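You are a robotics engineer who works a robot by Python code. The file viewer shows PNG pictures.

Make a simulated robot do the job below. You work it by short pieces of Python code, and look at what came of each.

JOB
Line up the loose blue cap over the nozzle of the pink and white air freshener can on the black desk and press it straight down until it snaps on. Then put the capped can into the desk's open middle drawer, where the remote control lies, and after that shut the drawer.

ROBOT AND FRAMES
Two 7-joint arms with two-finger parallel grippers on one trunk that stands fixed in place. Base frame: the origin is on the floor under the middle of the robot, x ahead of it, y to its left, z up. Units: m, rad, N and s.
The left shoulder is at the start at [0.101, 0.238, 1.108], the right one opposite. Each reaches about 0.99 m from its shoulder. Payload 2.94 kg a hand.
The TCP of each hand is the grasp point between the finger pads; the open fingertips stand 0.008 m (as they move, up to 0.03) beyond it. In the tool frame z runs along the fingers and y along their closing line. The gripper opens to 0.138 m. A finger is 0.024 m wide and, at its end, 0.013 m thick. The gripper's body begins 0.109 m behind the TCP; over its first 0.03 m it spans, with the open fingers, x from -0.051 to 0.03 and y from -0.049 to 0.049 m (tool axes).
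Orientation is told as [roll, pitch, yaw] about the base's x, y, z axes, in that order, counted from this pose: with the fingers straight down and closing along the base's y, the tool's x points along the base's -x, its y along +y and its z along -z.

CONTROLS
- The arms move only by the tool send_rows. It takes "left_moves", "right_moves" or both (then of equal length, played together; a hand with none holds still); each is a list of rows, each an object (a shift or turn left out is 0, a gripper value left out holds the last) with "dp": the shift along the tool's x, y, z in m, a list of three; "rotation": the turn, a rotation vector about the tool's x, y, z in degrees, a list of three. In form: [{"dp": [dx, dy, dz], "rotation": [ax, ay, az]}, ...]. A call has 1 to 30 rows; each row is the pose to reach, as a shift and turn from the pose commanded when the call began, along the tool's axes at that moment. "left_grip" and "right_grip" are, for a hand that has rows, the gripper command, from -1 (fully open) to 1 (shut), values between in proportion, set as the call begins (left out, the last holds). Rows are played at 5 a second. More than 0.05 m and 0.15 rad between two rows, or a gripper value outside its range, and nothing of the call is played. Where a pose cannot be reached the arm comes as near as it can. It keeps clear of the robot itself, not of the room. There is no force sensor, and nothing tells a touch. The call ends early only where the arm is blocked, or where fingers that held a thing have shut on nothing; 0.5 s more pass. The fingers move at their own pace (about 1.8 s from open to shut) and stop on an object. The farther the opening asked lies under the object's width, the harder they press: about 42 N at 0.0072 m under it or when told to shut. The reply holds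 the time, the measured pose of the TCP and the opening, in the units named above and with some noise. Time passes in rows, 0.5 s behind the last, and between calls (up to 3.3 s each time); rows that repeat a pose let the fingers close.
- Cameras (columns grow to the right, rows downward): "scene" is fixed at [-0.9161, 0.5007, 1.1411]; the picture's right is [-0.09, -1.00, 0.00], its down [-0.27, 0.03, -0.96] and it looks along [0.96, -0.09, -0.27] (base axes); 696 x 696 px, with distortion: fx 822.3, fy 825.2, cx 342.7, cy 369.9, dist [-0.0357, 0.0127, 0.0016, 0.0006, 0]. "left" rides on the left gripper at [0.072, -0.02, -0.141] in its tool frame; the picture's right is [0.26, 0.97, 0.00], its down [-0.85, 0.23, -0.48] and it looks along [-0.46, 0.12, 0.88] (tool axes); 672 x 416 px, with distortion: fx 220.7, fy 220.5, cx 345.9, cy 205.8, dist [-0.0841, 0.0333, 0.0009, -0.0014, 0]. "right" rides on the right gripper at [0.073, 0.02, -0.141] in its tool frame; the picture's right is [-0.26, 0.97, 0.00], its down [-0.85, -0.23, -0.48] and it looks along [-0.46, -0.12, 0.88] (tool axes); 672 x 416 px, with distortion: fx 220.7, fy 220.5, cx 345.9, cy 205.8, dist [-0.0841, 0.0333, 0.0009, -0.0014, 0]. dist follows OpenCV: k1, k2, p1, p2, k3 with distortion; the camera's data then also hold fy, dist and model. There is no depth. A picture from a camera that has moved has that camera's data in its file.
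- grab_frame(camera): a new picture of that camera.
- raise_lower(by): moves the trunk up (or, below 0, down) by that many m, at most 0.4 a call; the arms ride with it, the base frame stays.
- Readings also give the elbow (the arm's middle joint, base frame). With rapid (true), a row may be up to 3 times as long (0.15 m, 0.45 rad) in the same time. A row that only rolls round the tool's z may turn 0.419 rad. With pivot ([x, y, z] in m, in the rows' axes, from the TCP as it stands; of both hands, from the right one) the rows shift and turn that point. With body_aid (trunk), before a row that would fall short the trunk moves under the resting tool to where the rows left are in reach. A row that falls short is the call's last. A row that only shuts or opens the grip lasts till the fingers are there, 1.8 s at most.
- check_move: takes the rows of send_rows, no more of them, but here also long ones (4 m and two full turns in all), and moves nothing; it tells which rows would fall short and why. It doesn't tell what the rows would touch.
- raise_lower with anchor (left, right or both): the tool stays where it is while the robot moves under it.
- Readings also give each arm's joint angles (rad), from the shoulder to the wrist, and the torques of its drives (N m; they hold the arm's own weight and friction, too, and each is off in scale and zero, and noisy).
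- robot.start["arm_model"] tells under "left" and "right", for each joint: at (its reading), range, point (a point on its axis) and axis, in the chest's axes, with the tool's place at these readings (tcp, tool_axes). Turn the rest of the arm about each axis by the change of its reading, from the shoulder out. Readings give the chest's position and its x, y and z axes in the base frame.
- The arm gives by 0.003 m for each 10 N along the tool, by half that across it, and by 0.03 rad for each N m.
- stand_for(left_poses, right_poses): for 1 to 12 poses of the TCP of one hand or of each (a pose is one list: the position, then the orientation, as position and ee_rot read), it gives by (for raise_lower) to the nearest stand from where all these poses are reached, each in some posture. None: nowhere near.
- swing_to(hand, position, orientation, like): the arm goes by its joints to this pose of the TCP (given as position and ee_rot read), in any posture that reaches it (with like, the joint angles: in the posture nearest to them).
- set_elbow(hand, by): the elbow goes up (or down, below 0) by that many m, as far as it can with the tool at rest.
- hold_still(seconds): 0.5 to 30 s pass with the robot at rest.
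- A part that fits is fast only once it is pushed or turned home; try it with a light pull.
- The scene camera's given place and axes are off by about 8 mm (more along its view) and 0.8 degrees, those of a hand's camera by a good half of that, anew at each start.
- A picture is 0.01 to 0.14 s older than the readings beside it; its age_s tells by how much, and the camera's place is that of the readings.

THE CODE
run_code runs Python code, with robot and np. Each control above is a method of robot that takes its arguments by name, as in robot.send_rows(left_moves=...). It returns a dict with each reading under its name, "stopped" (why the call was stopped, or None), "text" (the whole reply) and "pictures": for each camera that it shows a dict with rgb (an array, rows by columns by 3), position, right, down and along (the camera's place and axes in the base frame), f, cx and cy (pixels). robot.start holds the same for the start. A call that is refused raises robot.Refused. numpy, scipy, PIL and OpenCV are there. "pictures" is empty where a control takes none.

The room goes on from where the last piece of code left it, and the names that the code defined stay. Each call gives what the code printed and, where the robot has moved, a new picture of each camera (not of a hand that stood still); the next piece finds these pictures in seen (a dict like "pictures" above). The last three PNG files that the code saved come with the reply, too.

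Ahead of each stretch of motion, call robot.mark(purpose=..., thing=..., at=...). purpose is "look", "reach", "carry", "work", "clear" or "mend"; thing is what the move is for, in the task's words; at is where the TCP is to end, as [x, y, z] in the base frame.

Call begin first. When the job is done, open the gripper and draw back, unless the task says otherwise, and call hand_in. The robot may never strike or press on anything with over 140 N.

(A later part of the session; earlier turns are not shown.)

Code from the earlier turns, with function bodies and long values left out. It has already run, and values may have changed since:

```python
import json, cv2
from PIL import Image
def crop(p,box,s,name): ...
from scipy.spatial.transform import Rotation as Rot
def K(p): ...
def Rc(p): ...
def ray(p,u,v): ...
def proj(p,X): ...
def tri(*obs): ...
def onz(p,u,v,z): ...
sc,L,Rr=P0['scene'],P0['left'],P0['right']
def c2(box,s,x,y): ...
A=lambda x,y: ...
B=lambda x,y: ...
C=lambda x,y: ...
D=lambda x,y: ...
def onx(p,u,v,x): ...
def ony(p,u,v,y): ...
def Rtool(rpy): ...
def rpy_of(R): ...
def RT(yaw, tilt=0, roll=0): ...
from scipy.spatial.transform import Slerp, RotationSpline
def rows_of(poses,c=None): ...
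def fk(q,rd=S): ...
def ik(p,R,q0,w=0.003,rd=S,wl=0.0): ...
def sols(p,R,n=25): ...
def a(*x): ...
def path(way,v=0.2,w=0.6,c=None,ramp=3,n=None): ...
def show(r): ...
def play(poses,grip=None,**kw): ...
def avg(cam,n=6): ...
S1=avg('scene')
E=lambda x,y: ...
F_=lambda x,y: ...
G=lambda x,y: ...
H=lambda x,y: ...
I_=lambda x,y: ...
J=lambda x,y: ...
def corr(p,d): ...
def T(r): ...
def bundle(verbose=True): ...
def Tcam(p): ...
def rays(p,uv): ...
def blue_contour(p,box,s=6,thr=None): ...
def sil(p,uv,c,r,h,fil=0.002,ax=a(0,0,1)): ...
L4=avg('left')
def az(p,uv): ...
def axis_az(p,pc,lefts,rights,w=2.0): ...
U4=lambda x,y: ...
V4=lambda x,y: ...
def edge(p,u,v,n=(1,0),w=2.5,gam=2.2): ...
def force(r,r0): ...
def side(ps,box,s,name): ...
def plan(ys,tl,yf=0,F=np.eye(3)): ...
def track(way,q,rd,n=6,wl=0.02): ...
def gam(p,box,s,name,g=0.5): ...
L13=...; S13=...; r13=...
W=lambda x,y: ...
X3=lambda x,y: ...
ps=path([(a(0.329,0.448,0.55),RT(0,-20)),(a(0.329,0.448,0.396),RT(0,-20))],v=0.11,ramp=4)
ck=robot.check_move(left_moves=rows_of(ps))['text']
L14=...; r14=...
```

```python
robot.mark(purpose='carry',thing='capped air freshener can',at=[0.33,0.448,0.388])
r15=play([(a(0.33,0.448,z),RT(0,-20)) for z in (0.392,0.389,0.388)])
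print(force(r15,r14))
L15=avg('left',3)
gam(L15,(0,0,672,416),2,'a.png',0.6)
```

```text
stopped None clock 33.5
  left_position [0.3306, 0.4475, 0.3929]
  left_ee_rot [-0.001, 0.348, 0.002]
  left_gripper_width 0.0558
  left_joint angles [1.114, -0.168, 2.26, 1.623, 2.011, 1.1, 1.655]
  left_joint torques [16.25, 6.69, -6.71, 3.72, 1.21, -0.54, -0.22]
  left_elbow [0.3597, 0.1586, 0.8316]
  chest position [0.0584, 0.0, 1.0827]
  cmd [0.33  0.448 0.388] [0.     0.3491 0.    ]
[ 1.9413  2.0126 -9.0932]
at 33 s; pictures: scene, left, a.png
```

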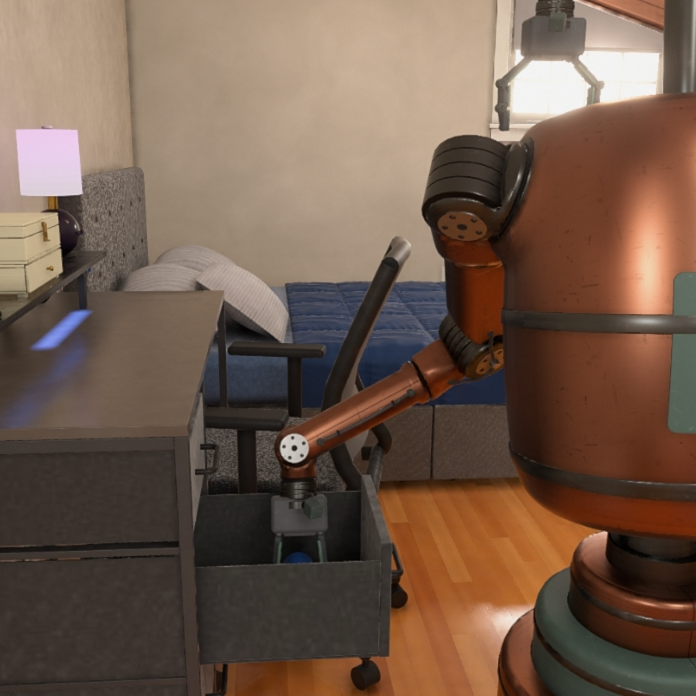

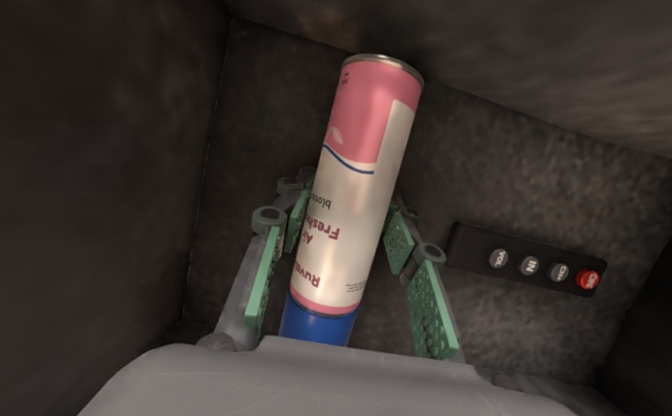

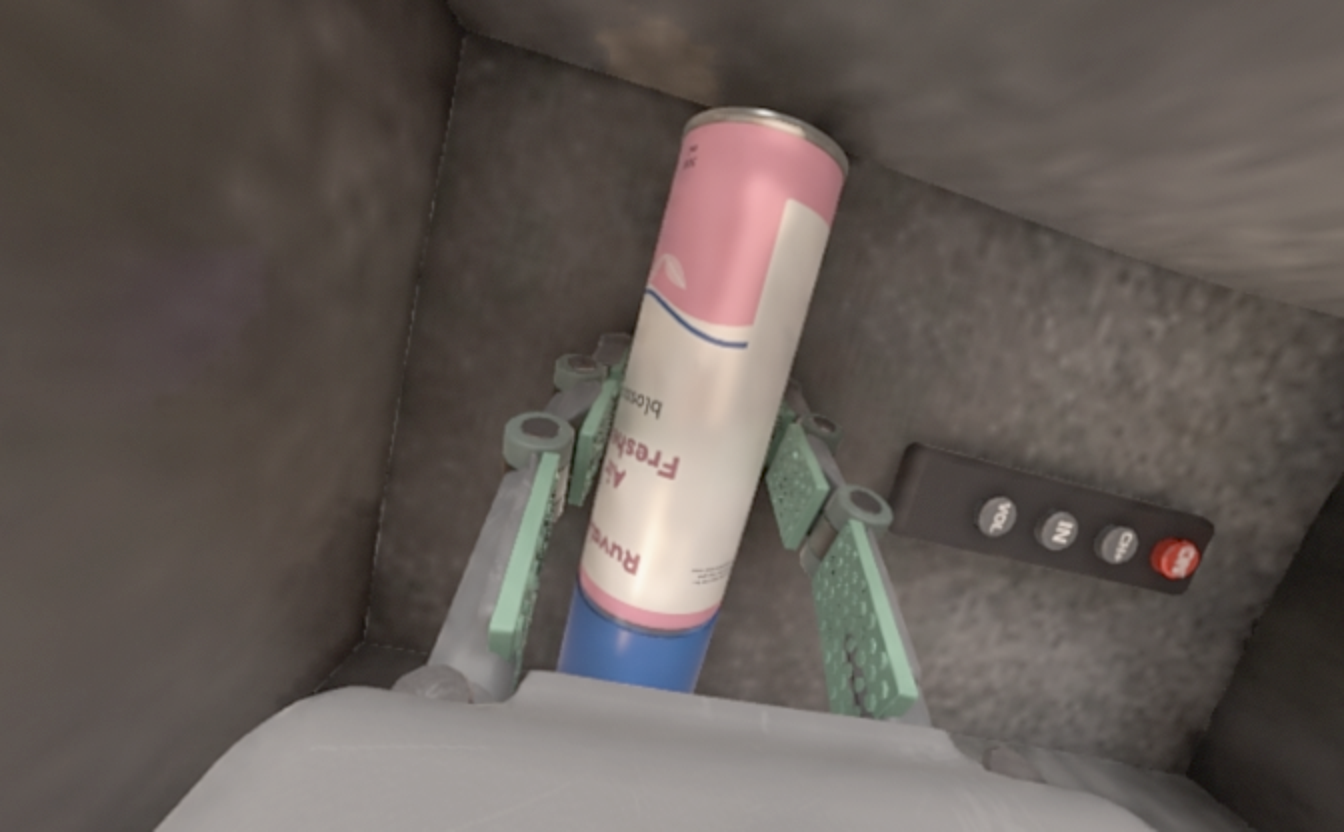

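```python
robot.mark(purpose='clear',thing='capped air freshener can',at=[0.33,0.448,0.394])
r16=play([(a(0.33,0.4478,z),RT(0,-20)) for z in (0.391,0.393,0.394)],grip=-0.25)
def RP(yaw,lean): return Rot.from_euler('x',lean,degrees=True).as_matrix()@RT(yaw)
def pushplan(yw,l0,l1):
    return [(a(0.34,0.448,0.52),RT(0,-20)),(a(0.345,0.40,0.615),Slerp([0,1],Rot.from_matrix([RT(0,-20),RP(yw,l0)]))(0.35).as_matrix()),(a(0.342,0.27,0.605),RP(yw,l0)),(a(0.342,0.265,0.535),RP(yw,l0)),(a(0.342,0.595,0.53),RP(yw,l1)),(a(0.342,0.47,0.62),RP(yw,l1))]
for yw in (0,45,70,90,-45,-90):
    for l0,l1 in ((30,50),(45,45)):
        print(yw,l0,l1,robot.check_move(left_moves=rows_of(pushplan(yw,l0,l1)))['text'][:170])
for yw in (0,90): track(pushplan(yw,35,50),np.array(r16['left_joint angles']),r16)
```

```text
stopped None clock 34.5
  left_position [0.3296, 0.4478, 0.3946]
  left_ee_rot [-0.001, 0.348, 0.002]
  left_gripper_width 0.0865
  left_joint angles [1.117, -0.169, 2.26, 1.632, 2.012, 1.103, 1.651]
  left_joint torques [17.96, 5.56, -7.05, 5.55, 0.57, 0.14, -0.21]
  left_elbow [0.3637, 0.1555, 0.8349]
  chest position [0.0589, 0.0005, 1.0825]
  cmd [0.33   0.4478 0.394 ] [0.     0.3491 0.    ]
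0 30 50 left hand would fall short: row 3, 4, 5, 6 (row 3: joint 2, 3 at its end (1 is at the shoulder); short by 0.121 m and 0.384 rad; another posture of the arm reaches the la
0 45 45 left hand would fall short: row 3, 4, 5, 6 (row 3: joint 2, 3 at its end (1 is at the shoulder); short by 0.133 m and 0.559 rad; another posture of the arm reaches the la
45 30 50 left hand would fall short: row 3, 4, 5, 6 (row 3: joint 2, 3 at its end (1 is at the shoulder); short by 0.12 m and 0.628 rad; another posture of the arm reaches the las
45 45 45 left hand would fall short: row 2, 3, 4, 5, 6 (row 2: joint 2, 3 at its end (1 is at the shoulder); short by 0.004 m and 0.017 rad; another posture of the arm reaches the
70 30 50 left hand would fall short: row 3, 4, 5, 6 (row 3: joint 2, 3 at its end (1 is at the shoulder); short by 0.119 m and 0.838 rad; another posture of the arm reaches the la
70 45 45 left hand would fall short: row 2, 3, 4, 5, 6 (row 2: joint 2, 3 at its end (1 is at the shoulder); short by 0.003 m and 0.017 rad; another posture of the arm reaches the
90 30 50 left hand would fall short: row 3, 4, 5, 6 (row 3: joint 2, 3 at its end (1 is at the shoulder); short by 0.118 m and 1.012 rad; another posture of the arm reaches the la
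90 45 45 left hand would fall short: row 3, 4, 5, 6 (row 3: joint 2, 3 at its end (1 is at the shoulder); short by 0.133 m and 1.222 rad; another posture of the arm reaches the la
-45 30 50 left hand would fall short: row 3, 4, 5, 6 (row 3: joint 2, 3 at its end (1 is at the shoulder); short by 0.121 m and 0.559 rad; another posture of the arm reaches the la
-45 45 45 left hand would fall short: row 3, 4, 5, 6 (row 3: joint 2, 3 at its end (1 is at the shoulder); short by 0.13 m and 0.681 rad; another posture of the arm reaches the las
-90 30 50 left hand would fall short: row 3, 4, 5, 6 (row 3: joint 2, 3 at its end (1 is at the shoulder); short by 0.12 m and 0.925 rad; another posture of the arm reaches the las
-90 45 45 left hand would fall short: row 3, 4, 5, 6 (row 3: joint 2, 3 at its end (1 is at the shoulder); short by 0.125 m and 1.012 rad; another posture of the arm reaches the la
[0.34  0.448 0.52 ] [ 1.34 -0.21  2.26  1.97  1.91  1.24  1.5 ] 0.0 elbow [0.4  0.12 0.9 ] wrist [0.43 0.45 0.76]
[0.345 0.4   0.615] [ 1.72 -0.4   2.5   2.33  2.04  0.99  1.43] 0.001 elbow [0.39 0.02 1.  ] wrist [0.4  0.35 0.86]
[0.342 0.27  0.605] [ 1.86 -0.4   2.57  2.02  1.4   0.72  2.23] 0.166 elbow [0.39 0.01 1.04] wrist [0.51 0.26 0.82]
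[0.342 0.265 0.535] [ 1.64 -0.4   2.57  1.64  0.97  0.6   2.85] 0.156 elbow [0.39 0.03 0.98] wrist [0.51 0.19 0.69]
[0.342 0.595 0.53 ] [ 1.42 -0.09  2.57  1.83  0.66 -0.21  3.  ] 0.042 elbow [0.42 0.15 0.92] wrist [0.37 0.38 0.66]
[0.342 0.47  0.62 ] [ 1.67 -0.4   2.57  2.04  0.76  0.08  3.  ] 0.072 elbow [0.39 0.02 0.99] wrist [0.41 0.28 0.74]
[0.34  0.448 0.52 ] [ 1.34 -0.21  2.26  1.97  1.91  1.24  1.5 ] 0.0 elbow [0.4  0.12 0.9 ] wrist [0.43 0.45 0.76]
[0.345 0.4   0.615] [ 1.65 -0.4   2.47  2.39  2.22  1.15  1.84] 0.001 elbow [0.39 0.03 0.98] wrist [0.38 0.37 0.87]
[0.342 0.27  0.605] [ 1.79 -0.4   2.57  2.31  2.1   0.9   3.  ] 0.176 elbow [0.39 0.01 1.02] wrist [0.42 0.33 0.86]
[0.342 0.265 0.535] [ 1.59 -0.4   2.57  2.1   2.24  0.81  3.  ] 0.181 elbow [0.38 0.03 0.96] wrist [0.42 0.33 0.77]
[0.342 0.595 0.53 ] [ 1.1  -0.4   2.27  1.9   2.86  0.34  2.78] 0.009 elbow [0.32 0.08 0.83] wrist [0.35 0.4  0.7 ]
[0.342 0.47  0.62 ] [ 1.59 -0.4   2.57  2.19  2.54  0.39  2.84] 0.078 elbow [0.38 0.03 0.96] wrist [0.39 0.35 0.81]
at 35 s; pictures: scene, left
```

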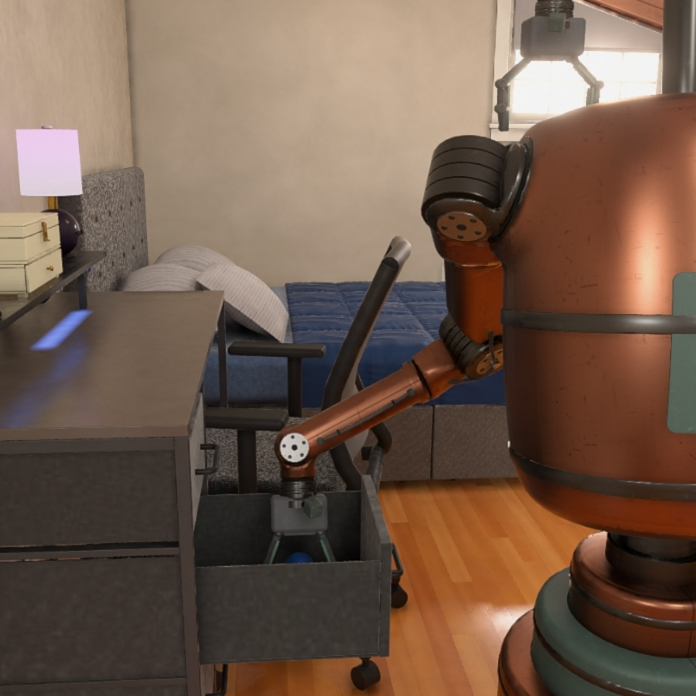

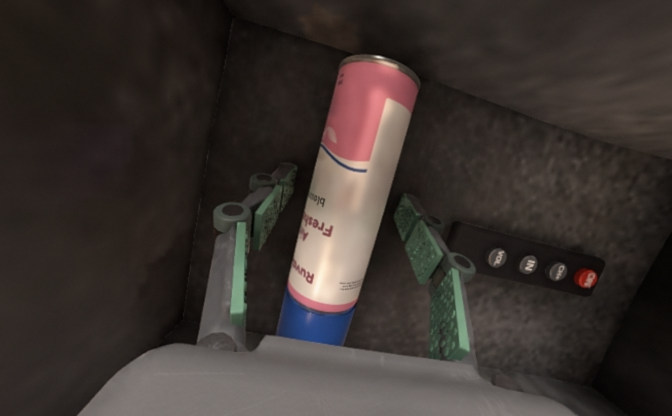

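```python
def RQ(tilt,lean,yaw=0): return Rot.from_euler('x',lean,degrees=True).as_matrix()@RT(0,tilt)@Rot.from_euler('z',-yaw,degrees=True).as_matrix()
def pushplan(x,tl,l0,l1=45,tl1=-10):
    return [(a(0.335,0.448,0.50),RT(0,-20)),(a(0.35,0.40,0.605),RQ(-20,l0/2)),(a(x,0.285,0.60),RQ(tl,l0)),(a(x,0.275,0.52),RQ(tl,l0)),(a(x,0.44,0.515),RQ((tl+tl1)/2,(l0+l1)/2)),(a(x,0.595,0.515),RQ(tl1,l1)),(a(x,0.48,0.60),RQ(tl1,20))]
for x in (0.345,0.37,0.39):
    for tl in (-20,):
        for l0 in (-15,-8,0):
            print(x,tl,l0,robot.check_move(left_moves=rows_of(pushplan(x,tl,l0)))['text'][:170])
track(pushplan(0.37,-20,-8),np.array(r16['left_joint angles']),r16)
# chair's near frame: scene rays against hand-camera views
for uv in [(395,255),(365,320),(338,385),(329,420)]:
    print(uv,[ (x,onx(sc,*uv,x).round(3),proj(L4,onx(sc,*uv,x))[0].round(),proj(L,onx(sc,*uv,x))[0].round()) for x in (0.54,0.58,0.62)])
im=cv2.resize(L['rgb'],None,fx=2,fy=2);im2=cv2.resize(Rr['rgb'],None,fx=2,fy=2)
for x,col in ((0.54,(255,0,0)),(0.58,(0,255,0)),(0.62,(0,128,255))):
    for uv in [(395,255),(365,320),(338,385),(329,420),(345,465)]:
        cv2.circle(im,tuple((proj(L,onx(sc,*uv,x))[0]*2).astype(int).tolist()),3,col,-1)
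        cv2.circle(im2,tuple((proj(Rr,onx(sc,*uv,x))[0]*2).astype(int).tolist()),3,col,-1)
Image.fromarray(np.hstack([im[200:650,350:850],im2[100:550,700:1200]])).save('a.png')
```

```text
0.345 -20 -15 every row is in reach
0.345 -20 -8 every row is in reach
0.345 -20 0 left hand would fall short: row 3, 4, 5 (row 3: joint 2, 3 at its end (1 is at the shoulder); short by 0.029 m and 0.0 rad; another posture of the arm reaches the last po
0.37 -20 -15 every row is in reach
0.37 -20 -8 every row is in reach
0.37 -20 0 left hand would fall short: row 3, 4, 5 (row 3: joint 2, 3 at its end (1 is at the shoulder); short by 0.018 m and 0.0 rad; another posture of the arm reaches the last po
0.39 -20 -15 every row is in reach
0.39 -20 -8 every row is in reach
0.39 -20 0 left hand would fall short: row 3, 4 (row 3: joint 2, 3 at its end (1 is at the shoulder); short by 0.005 m and 0.0 rad; another posture of the arm reaches the last pose;
[0.335 0.448 0.5  ] [ 1.3  -0.21  2.26  1.93  1.95  1.23  1.52] 0.0 elbow [0.39 0.12 0.89] wrist [0.42 0.45 0.74]
[0.35  0.4   0.605] [ 1.58 -0.24  2.3   2.17  1.77  1.32  1.44] 0.0 elbow [0.42 0.08 0.97] wrist [0.44 0.42 0.85]
[0.37  0.285 0.6  ] [ 1.76 -0.4   2.49  2.19  1.77  1.29  1.61] 0.001 elbow [0.39 0.02 1.02] wrist [0.46 0.32 0.84]
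[0.37  0.275 0.52 ] [ 1.61 -0.4   2.52  2.01  1.87  1.2   1.67] 0.001 elbow [0.39 0.03 0.97] wrist [0.46 0.31 0.76]
[0.37  0.44  0.515] [ 1.43 -0.39  2.35  2.01  2.01  0.87  1.7 ] 0.001 elbow [0.37 0.05 0.92] wrist [0.44 0.36 0.75]
[0.37  0.595 0.515] [ 1.21 -0.29  2.26  1.84  2.16  0.4   1.73] 0.0 elbow [0.36 0.1  0.86] wrist [0.42 0.42 0.69]
[0.37 0.48 0.6 ] [ 1.54 -0.34  2.35  2.22  2.13  0.94  1.44] 0.001 elbow [0.4  0.06 0.95] wrist [0.42 0.39 0.84]
(395, 255) [(0.54, array([0.54 , 0.268, 0.937]), array([ -89697., -214119.]), array([235., 202.])), (0.58, array([0.58 , 0.262, 0.931]), array([ -82373., -156402.]), array([232., 216.])), (0.62, array([0.62 , 0.255, 0.926]), array([ -77245., -121984.]), array([230., 229.]))]
(365, 320) [(0.54, array([0.54 , 0.321, 0.819]), array([  89., -458.]), array([276., 185.])), (0.58, array([0.58 , 0.316, 0.81 ]), array([  35., -427.]), array([274., 197.])), (0.62, array([0.62 , 0.311, 0.801]), array([ -18., -406.]), array([271., 208.]))]
(338, 385) [(0.54, array([0.54 , 0.371, 0.697]), array([253., -60.]), array([304., 173.])), (0.58, array([0.58 , 0.367, 0.685]), array([230., -52.]), array([301., 183.])), (0.62, array([0.62 , 0.364, 0.673]), array([209., -44.]), array([298., 192.]))]
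(329, 420) [(0.54, array([0.54 , 0.388, 0.629]), array([272., -20.]), array([312., 168.])), (0.58, array([0.58 , 0.385, 0.615]), array([254., -13.]), array([310., 177.])), (0.62, array([0.62 , 0.382, 0.601]), array([236.,  -7.]), array([307., 185.]))]
at 35 s; pictures: scene, a.png
```

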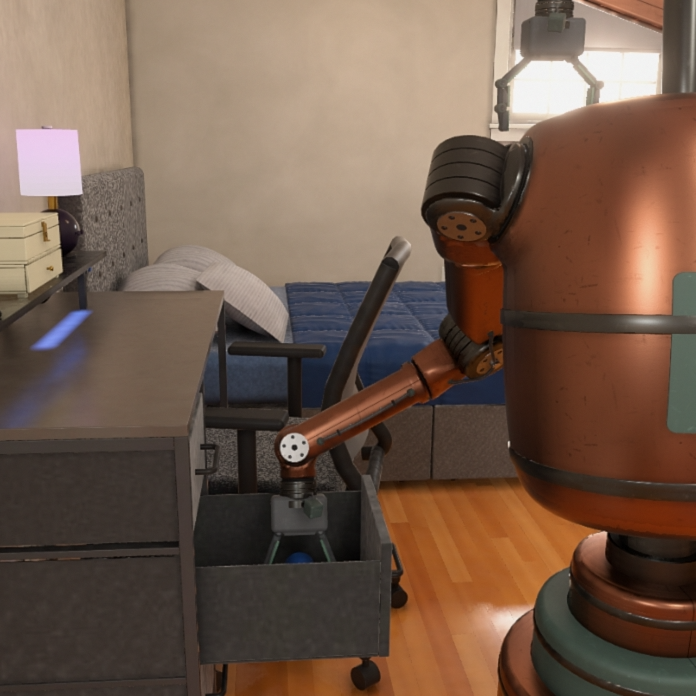

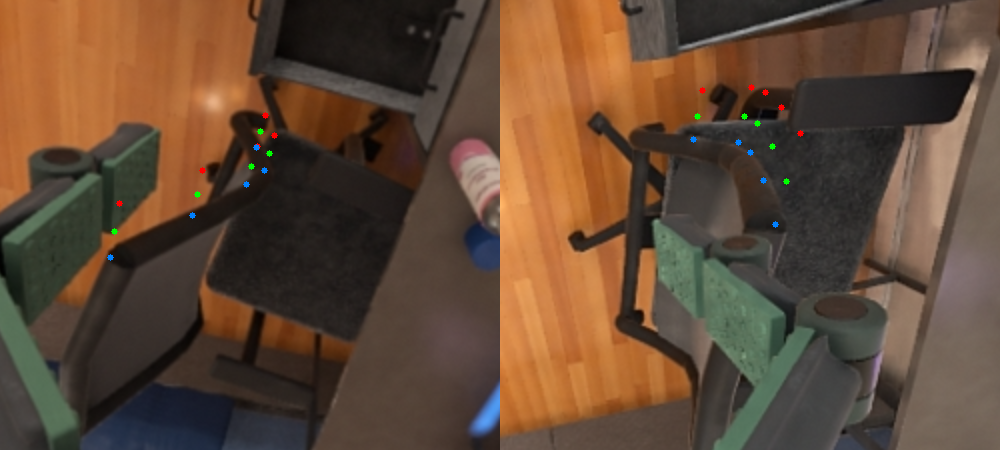

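```python
robot.mark(purpose='clear',thing='capped air freshener can',at=[0.34,0.446,0.51])
r17=play(path([(a(0.34,0.446,0.51),RT(0,-20))],v=0.17,ramp=2))
L17=avg('left',2)
ps=path([(a(0.348,0.415,0.59),RQ(-20,-2)),(a(0.355,0.34,0.615),RQ(-20,-6)),(a(0.36,0.283,0.595),RQ(-20,-8)),(a(0.36,0.277,0.52),RQ(-20,-8))],v=0.15)
ck=robot.check_move(left_moves=rows_of(ps))['text'];print(len(ps),ck)
if ck.startswith('every') and not r17['stopped']:
    robot.mark(purpose='reach',thing='middle drawer',at=[0.36,0.277,0.52])
    r18=play(ps,grip=1)
    L18=avg('left',3);S18=avg('scene',3)
    gam(L17,(0,0,672,416),1,'c.png',0.6)
    gam(L18,(0,0,672,416),2,'a.png',0.6)
    crop(S18,(170,330,520,696),3,'b.png')
```

```text
stopped None clock 36.2
  left_position [0.3385, 0.4447, 0.5096]
  left_ee_rot [-0.001, 0.346, 0.001]
  left_gripper_width 0.0865
  left_joint angles [1.293, -0.237, 2.211, 1.955, 1.953, 1.274, 1.525]
  left_joint torques [18.28, 5.76, -8.81, 6.1, 0.51, 0.15, -0.1]
  left_elbow [0.3902, 0.1169, 0.8875]
  chest position [0.0589, 0.0005, 1.0825]
  cmd [0.34  0.446 0.51 ] [0.     0.3491 0.    ]
13 every row is in reach
stopped None clock 39.3
  left_position [0.3605, 0.2769, 0.5209]
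  left_ee_rot [-0.152, 0.344, -0.055]
  left_gripper_width 0.0
  left_joint angles [1.63, -0.394, 2.553, 2.047, 1.89, 1.18, 1.63]
  left_joint torques [18.24, 5.23, -7.02, 4.31, 0.5, 0.23, -0.21]
  left_elbow [0.3895, 0.0271, 0.9755]
  chest position [0.0602, -0.0004, 1.0807]
  cmd [0.36  0.277 0.52 ] [-0.1485  0.3455 -0.0506]
at 39 s; pictures: scene, left, c.png, a.png, b.png
```

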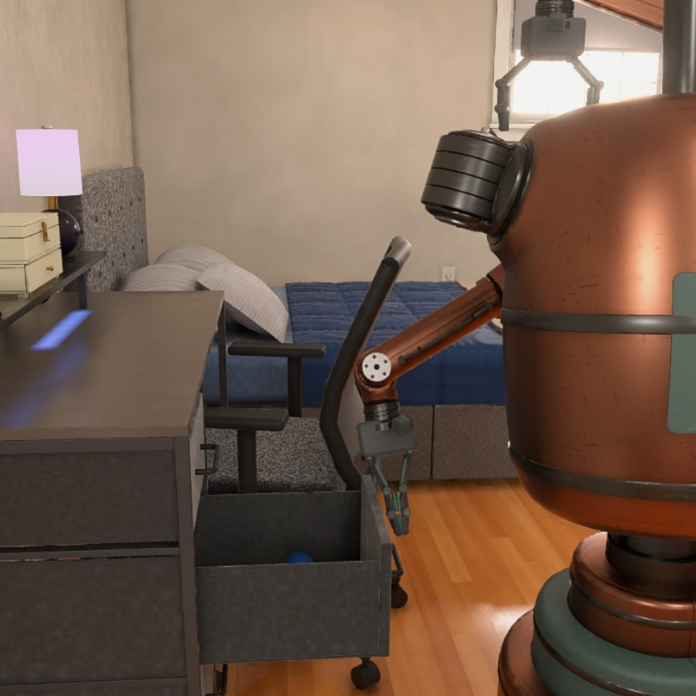

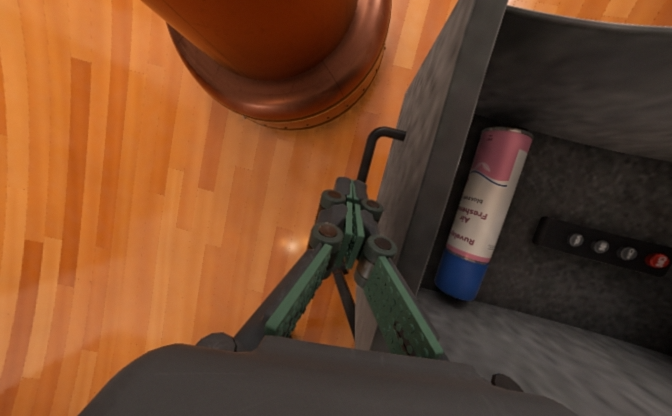

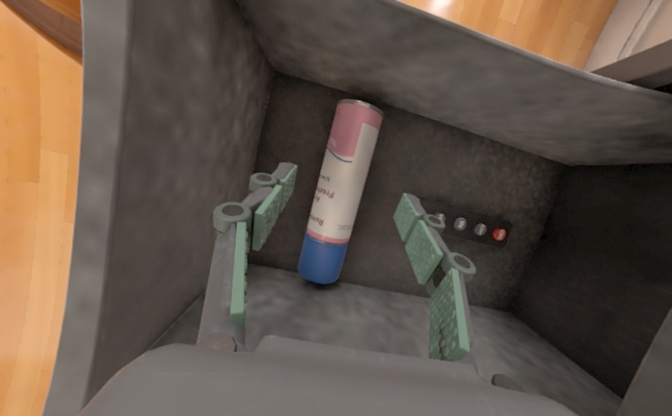

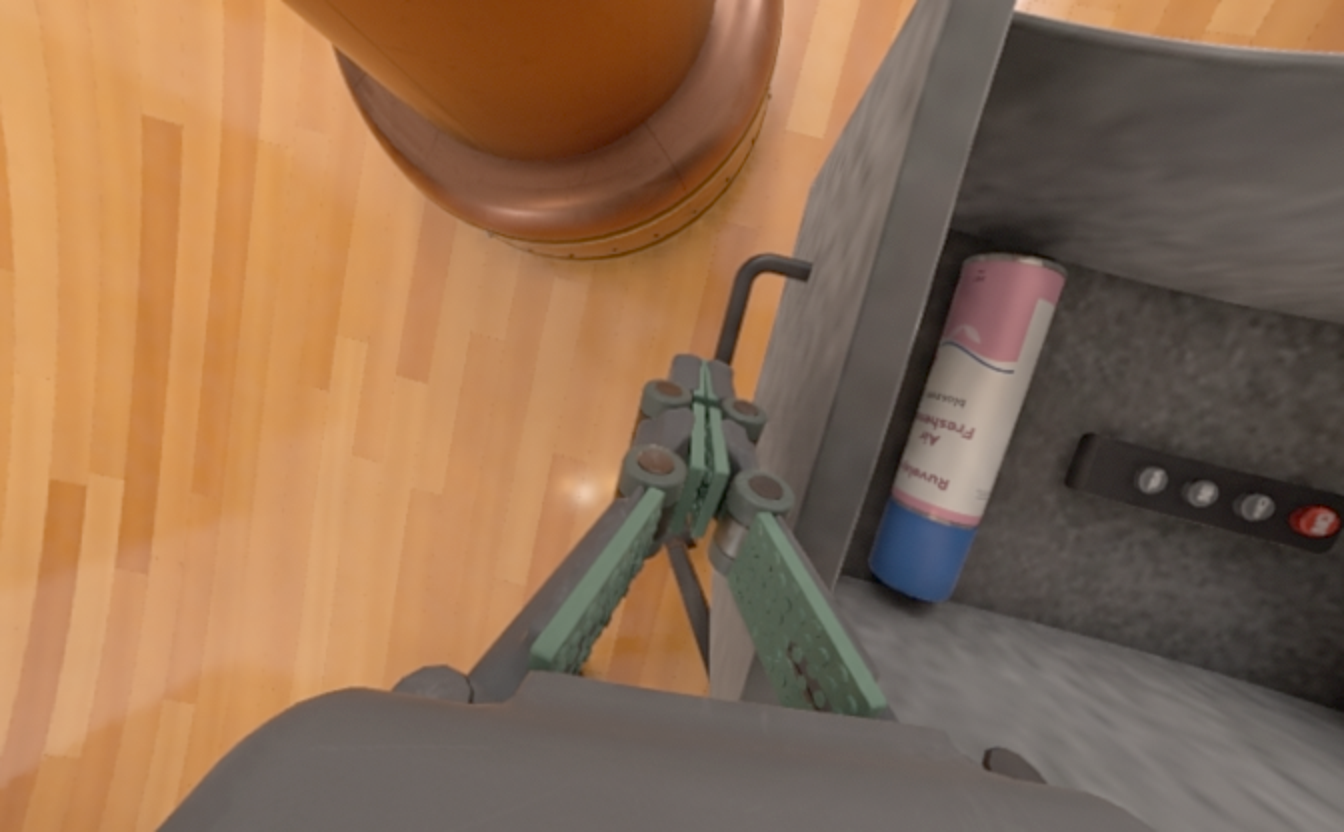

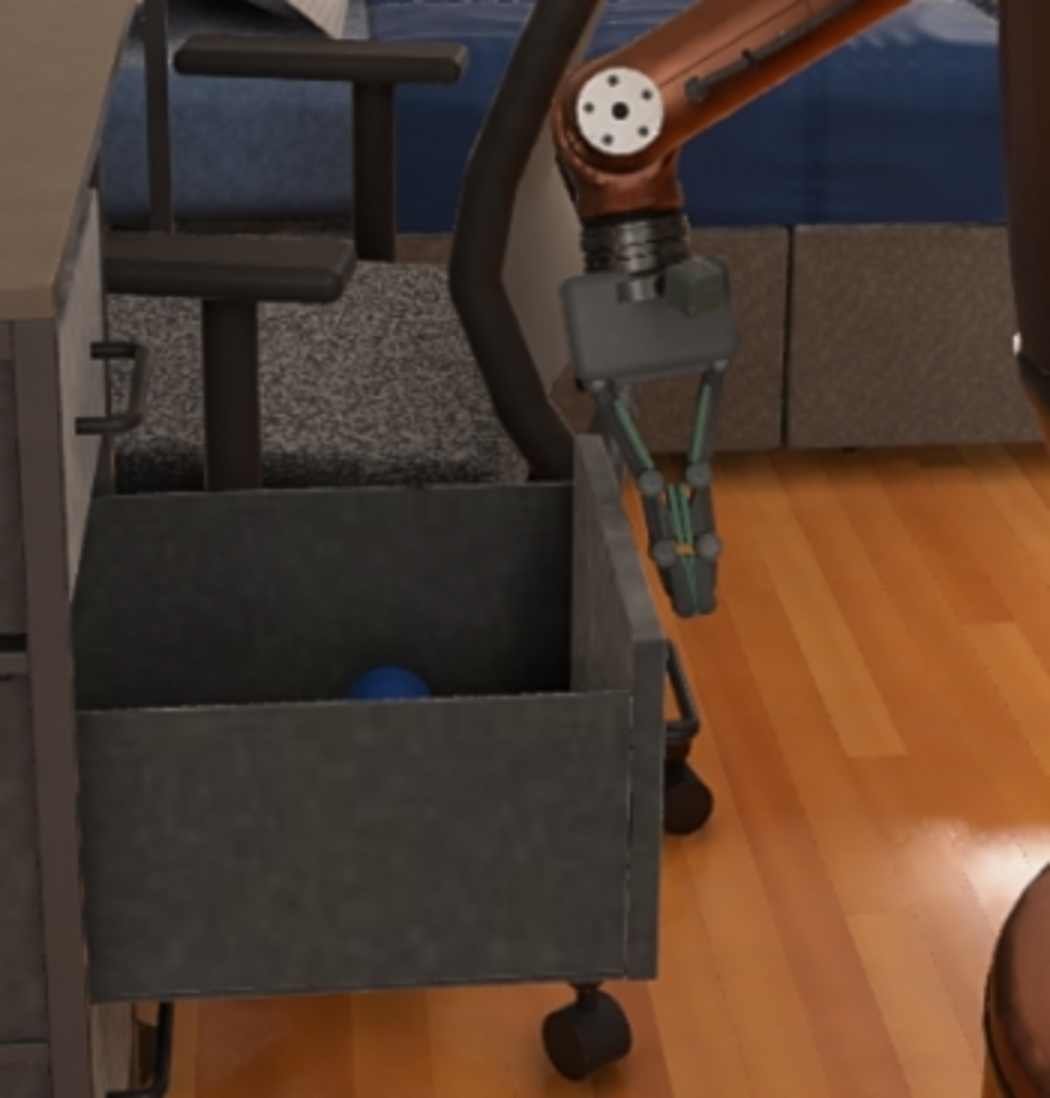

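```python
ps=path([(a(0.36,0.30,0.52),RQ(-20,-6)),(a(0.355,0.44,0.52),RQ(-15,20)),(a(0.35,0.565,0.517),RQ(-10,45))],v=0.07,ramp=5)
ck=robot.check_move(left_moves=rows_of(ps))['text'];print(len(ps),ck)
if ck.startswith('every'):
    robot.mark(purpose='work',thing='middle drawer',at=[0.35,0.587,0.517])
    r19=play(ps)
    L19=avg('left',3);S19=avg('scene',3)
    gam(L19,(0,0,672,416),2,'a.png',0.6)
    gam(S19,(150,400,350,696),4,'b.png',0.7)
```

```text
26 every row is in reach
stopped None clock 44.9
  left_position [0.349, 0.5646, 0.5177]
  left_ee_rot [0.789, 0.121, 0.124]
  left_gripper_width 0.0
  left_joint angles [1.208, -0.396, 2.264, 1.934, 2.236, 0.428, 1.723]
  left_joint torques [15.58, 4.86, -8.35, 7.61, 0.97, -1.6, -0.23]
  left_elbow [0.3422, 0.0694, 0.8563]
  chest position [0.0603, -0.0004, 1.0802]
  cmd [0.35  0.565 0.517] [0.7931 0.1231 0.124 ]
at 45 s; pictures: scene, left, a.png, b.png
```

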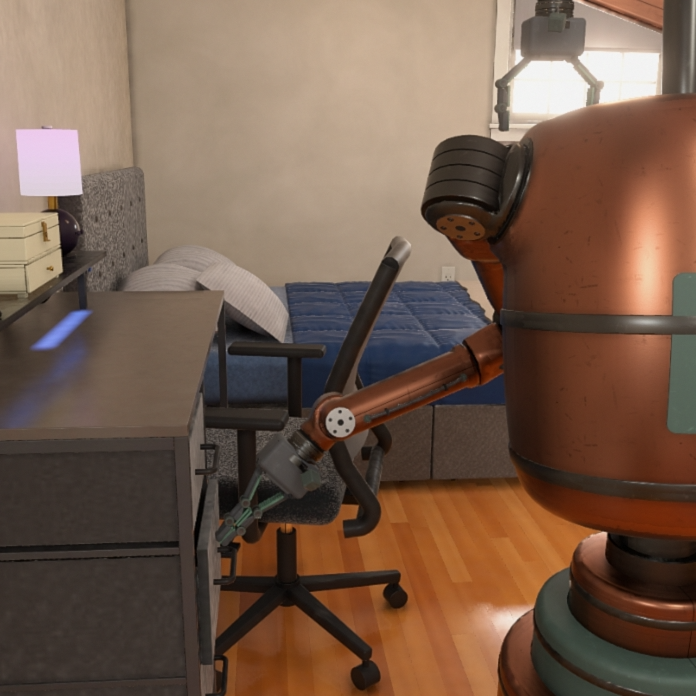

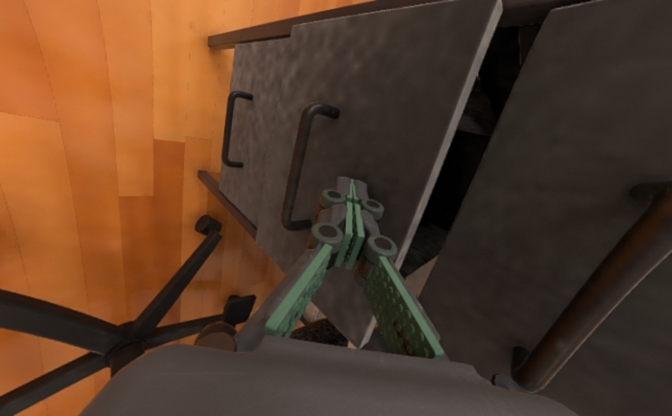

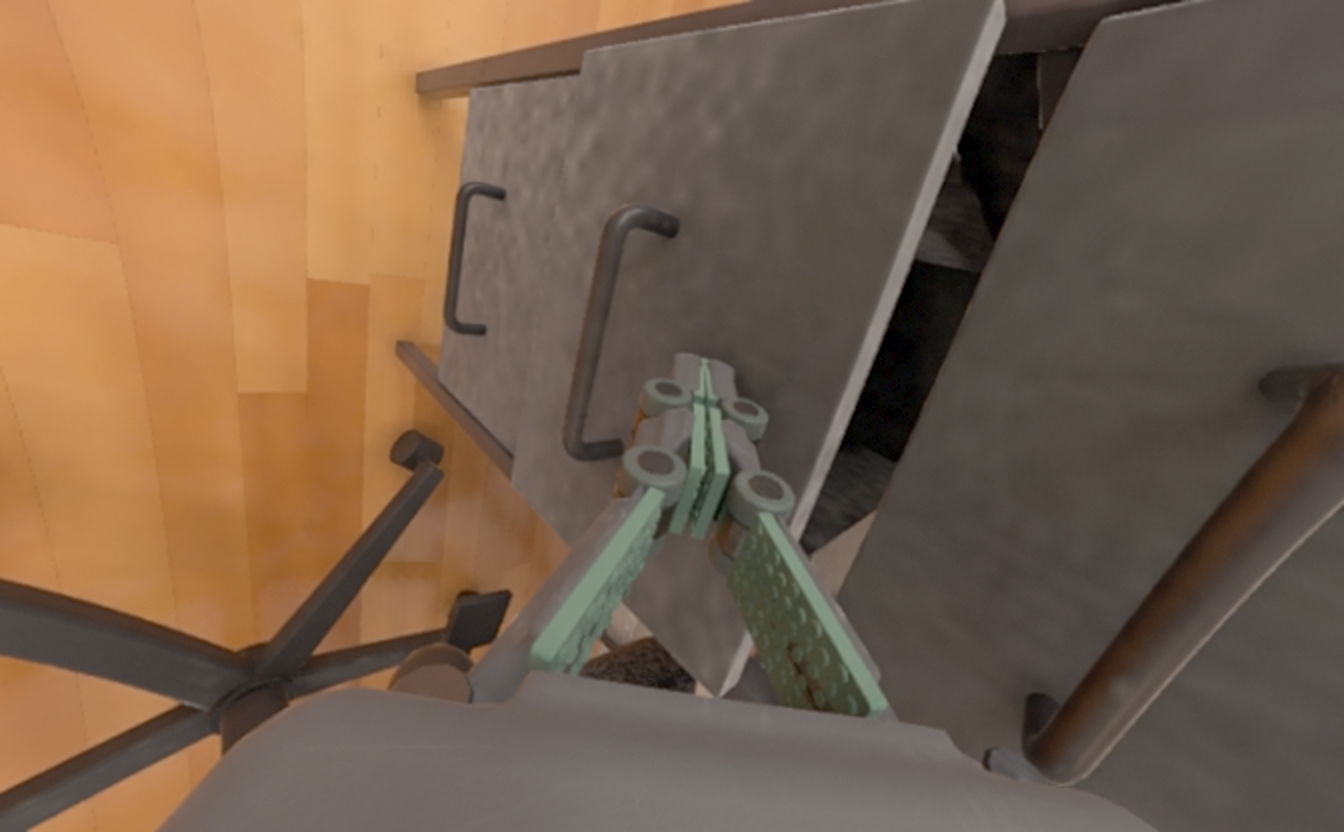

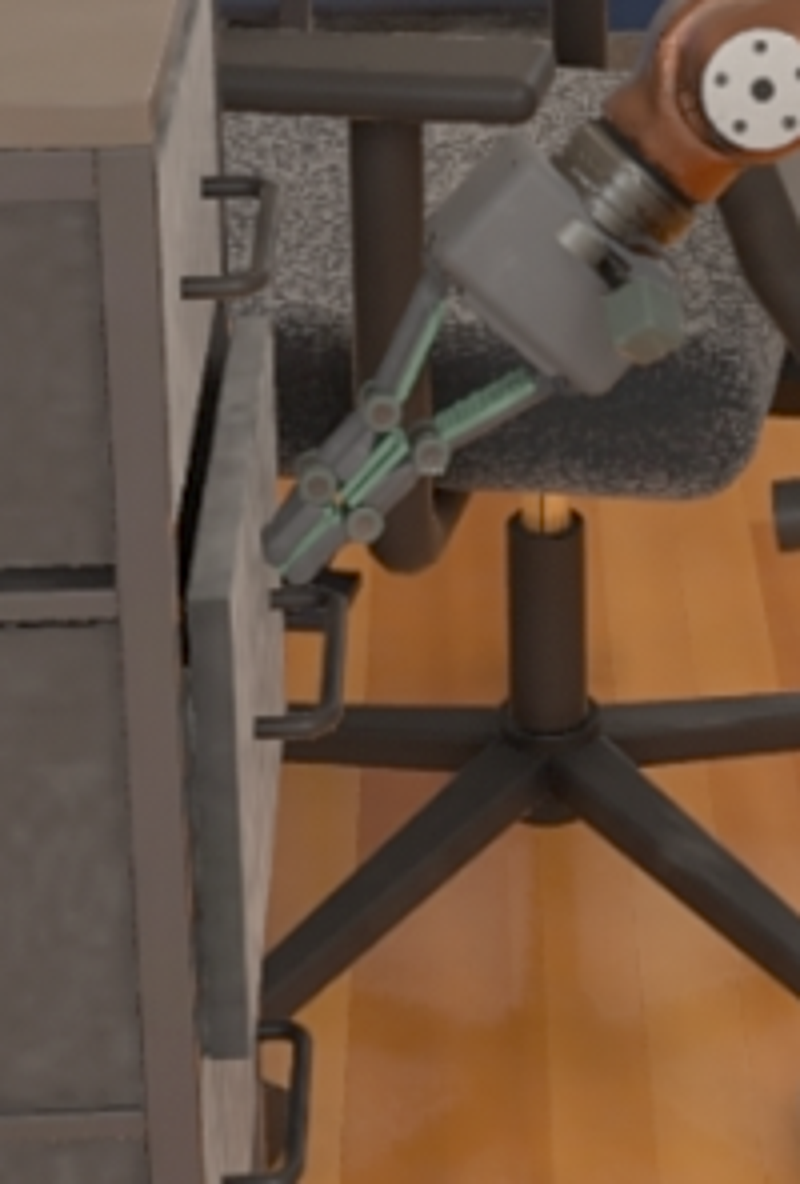

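```python
Y4=lambda x,y:c2((150,400),4,x,y)
ys=[onx(S19,*Y4(*p),x) for p,x in [((183,287),0.29),((256,727),0.29),((222,1180),0.29),((203,186),0.395),((272,598),0.395)]]
print(ys)
rem=((ys[0][1]+ys[2][1])/2-ys[1][1]+ys[3][1]-ys[4][1])/2;print('remaining',rem)
if 0.015<rem<0.03:
    ye=0.565+rem+0.003
    ps=path([(a(0.35,ye,0.517),RQ(-10,45))],v=0.03,ramp=2)
    robot.mark(purpose='work',thing='middle drawer',at=[0.35,float(ye),0.517])
    r20=play(ps);print(force(r20,r19))
    L20=avg('left',3);S20=avg('scene',3)
    gam(L20,(0,0,672,416),2,'a.png',0.6)
    gam(S20,(150,400,350,696),4,'b.png',0.7)
```

```text
[array([0.29  , 0.617 , 0.6396]), array([0.29  , 0.5972, 0.4464]), array([0.29  , 0.6214, 0.2316]), array([0.395 , 0.6165, 0.6411]), array([0.395 , 0.5959, 0.4486])]
remaining 0.02128328652315087
stopped None clock 46.5
  left_position [0.3494, 0.5856, 0.5186]
  left_ee_rot [0.787, 0.121, 0.126]
  left_gripper_width 0.0
  left_joint angles [1.171, -0.353, 2.231, 1.909, 2.258, 0.452, 1.688]
  left_joint torques [15.16, 7.82, -9.63, 7.3, 1.28, -1.82, -0.22]
  left_elbow [0.3443, 0.0866, 0.85]
  chest position [0.0601, -0.0008, 1.0803]
  cmd [0.35   0.5893 0.517 ] [0.7931 0.1231 0.124 ]
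[ 2.0671  8.1361 -4.3484]
at 46 s; pictures: scene, left, a.png, b.png
```

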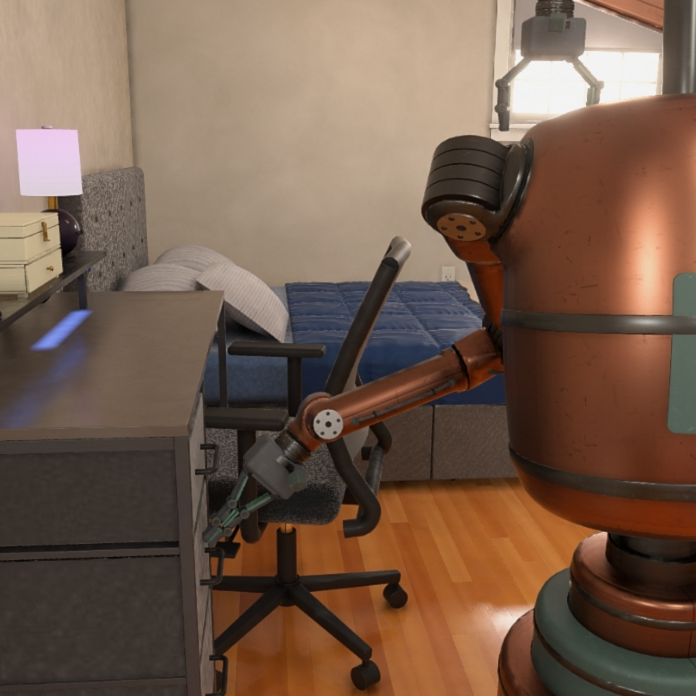

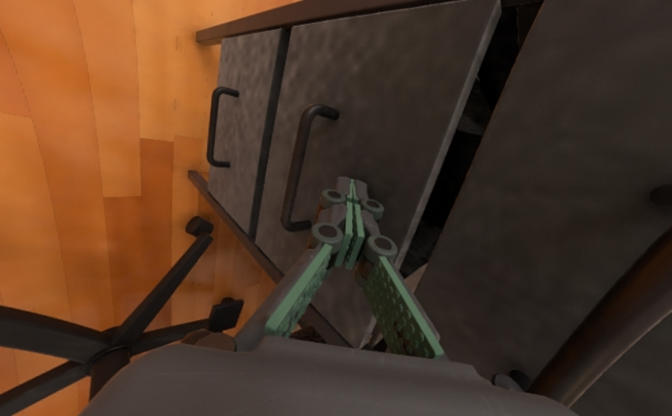

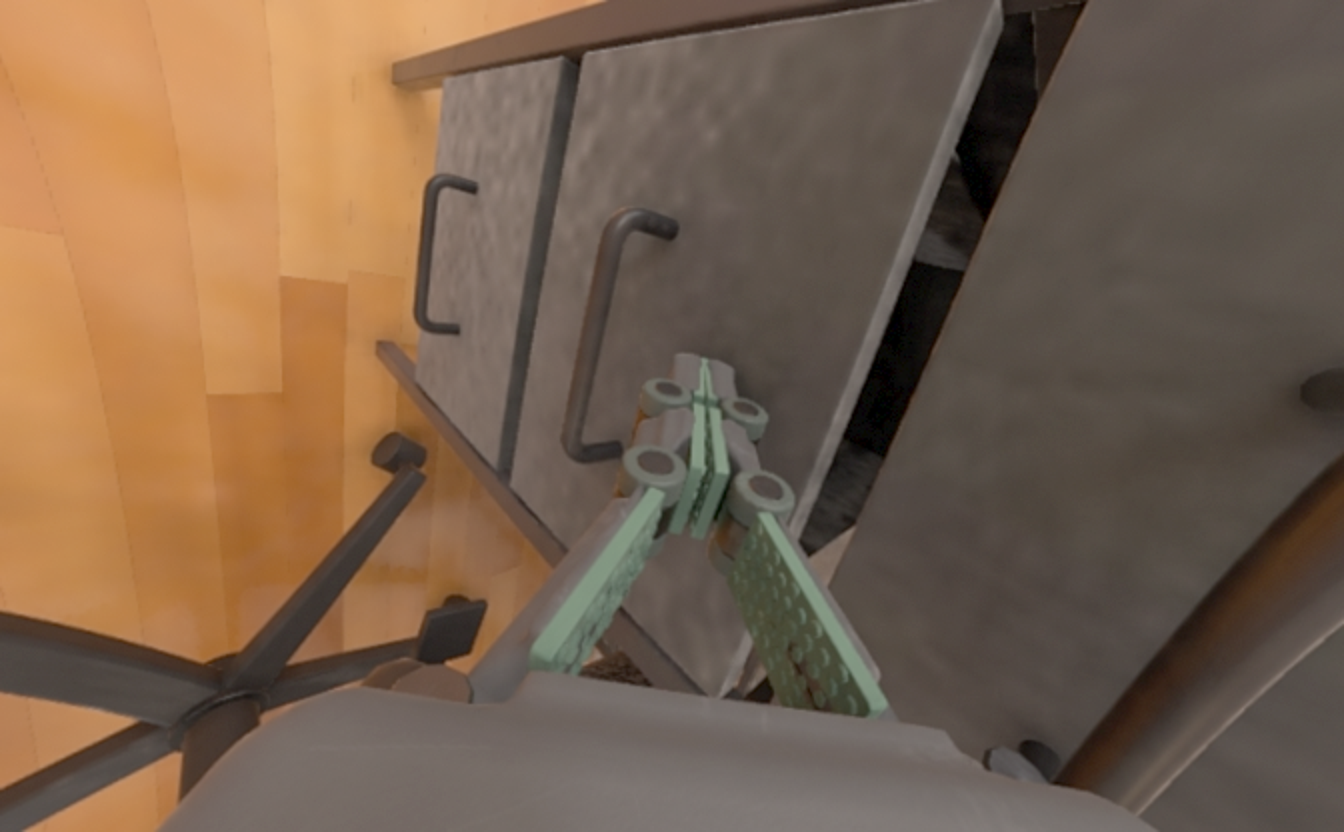

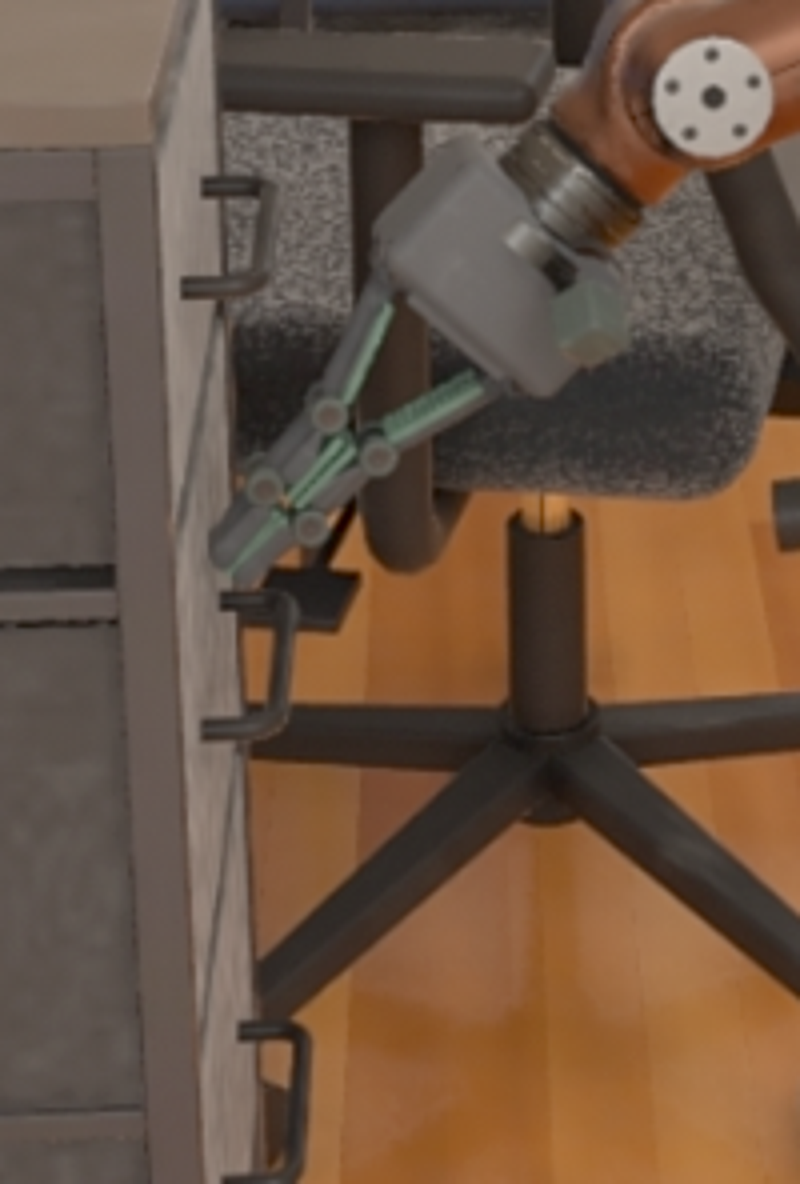

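```python
robot.mark(purpose='clear',thing='middle drawer',at=[0.35,0.42,0.68])
p1=path([(a(0.35,0.535,0.545),RQ(-10,34))],v=0.15,ramp=2)
p2=path([(a(0.35,0.45,0.61),RQ(-10,14)),(a(0.35,0.42,0.68),RQ(-10,3))],v=0.15,ramp=2,c={'p':p1[-1][0],'R':p1[-1][1]})
ck=robot.check_move(left_moves=rows_of(p1+p2))['text'];print(len(p1),len(p2),ck)
if ck.startswith('every'):
    r21=play(p1);r22=play(p2,grip=-1)
    L22=avg('left',3);S22=avg('scene',3)
    side([S20,S22],(150,400,290,696),4,'b.png')
    d=np.abs(S22['rgb'].astype(int)-S1['rgb']).sum(2);Image.fromarray(np.clip(d*2,0,255).astype('uint8')).save('a.png')
```

```text
4 8 every row is in reach
stopped None clock 47.9
  left_position [0.3488, 0.5342, 0.5453]
  left_ee_rot [0.602, 0.14, 0.098]
  left_gripper_width 0.0
  left_joint angles [1.283, -0.414, 2.26, 2.079, 2.293, 0.695, 1.569]
  left_joint torques [16.32, 4.26, -7.72, 7.12, 0.8, -0.71, -0.25]
  left_elbow [0.3512, 0.0603, 0.8781]
  chest position [0.0601, -0.0004, 1.0808]
  cmd [0.35  0.535 0.545] [0.6005 0.1445 0.0983]
stopped None clock 50.0
  left_position [0.3496, 0.4194, 0.6808]
  left_ee_rot [0.054, 0.174, 0.01]
  left_gripper_width 0.138
  left_joint angles [1.698, -0.288, 2.281, 2.433, 1.923, 1.316, 1.267]
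  left_joint torques [18.33, 5.17, -8.48, 4.19, 0.98, 0.02, -0.22]
  left_elbow [0.4183, 0.0567, 1.0112]
  chest position [0.0601, -0.0003, 1.0807]
  cmd [0.35 0.42 0.68] [0.0532 0.1743 0.0092]
at 50 s; pictures: scene, left, b.png, a.png
```

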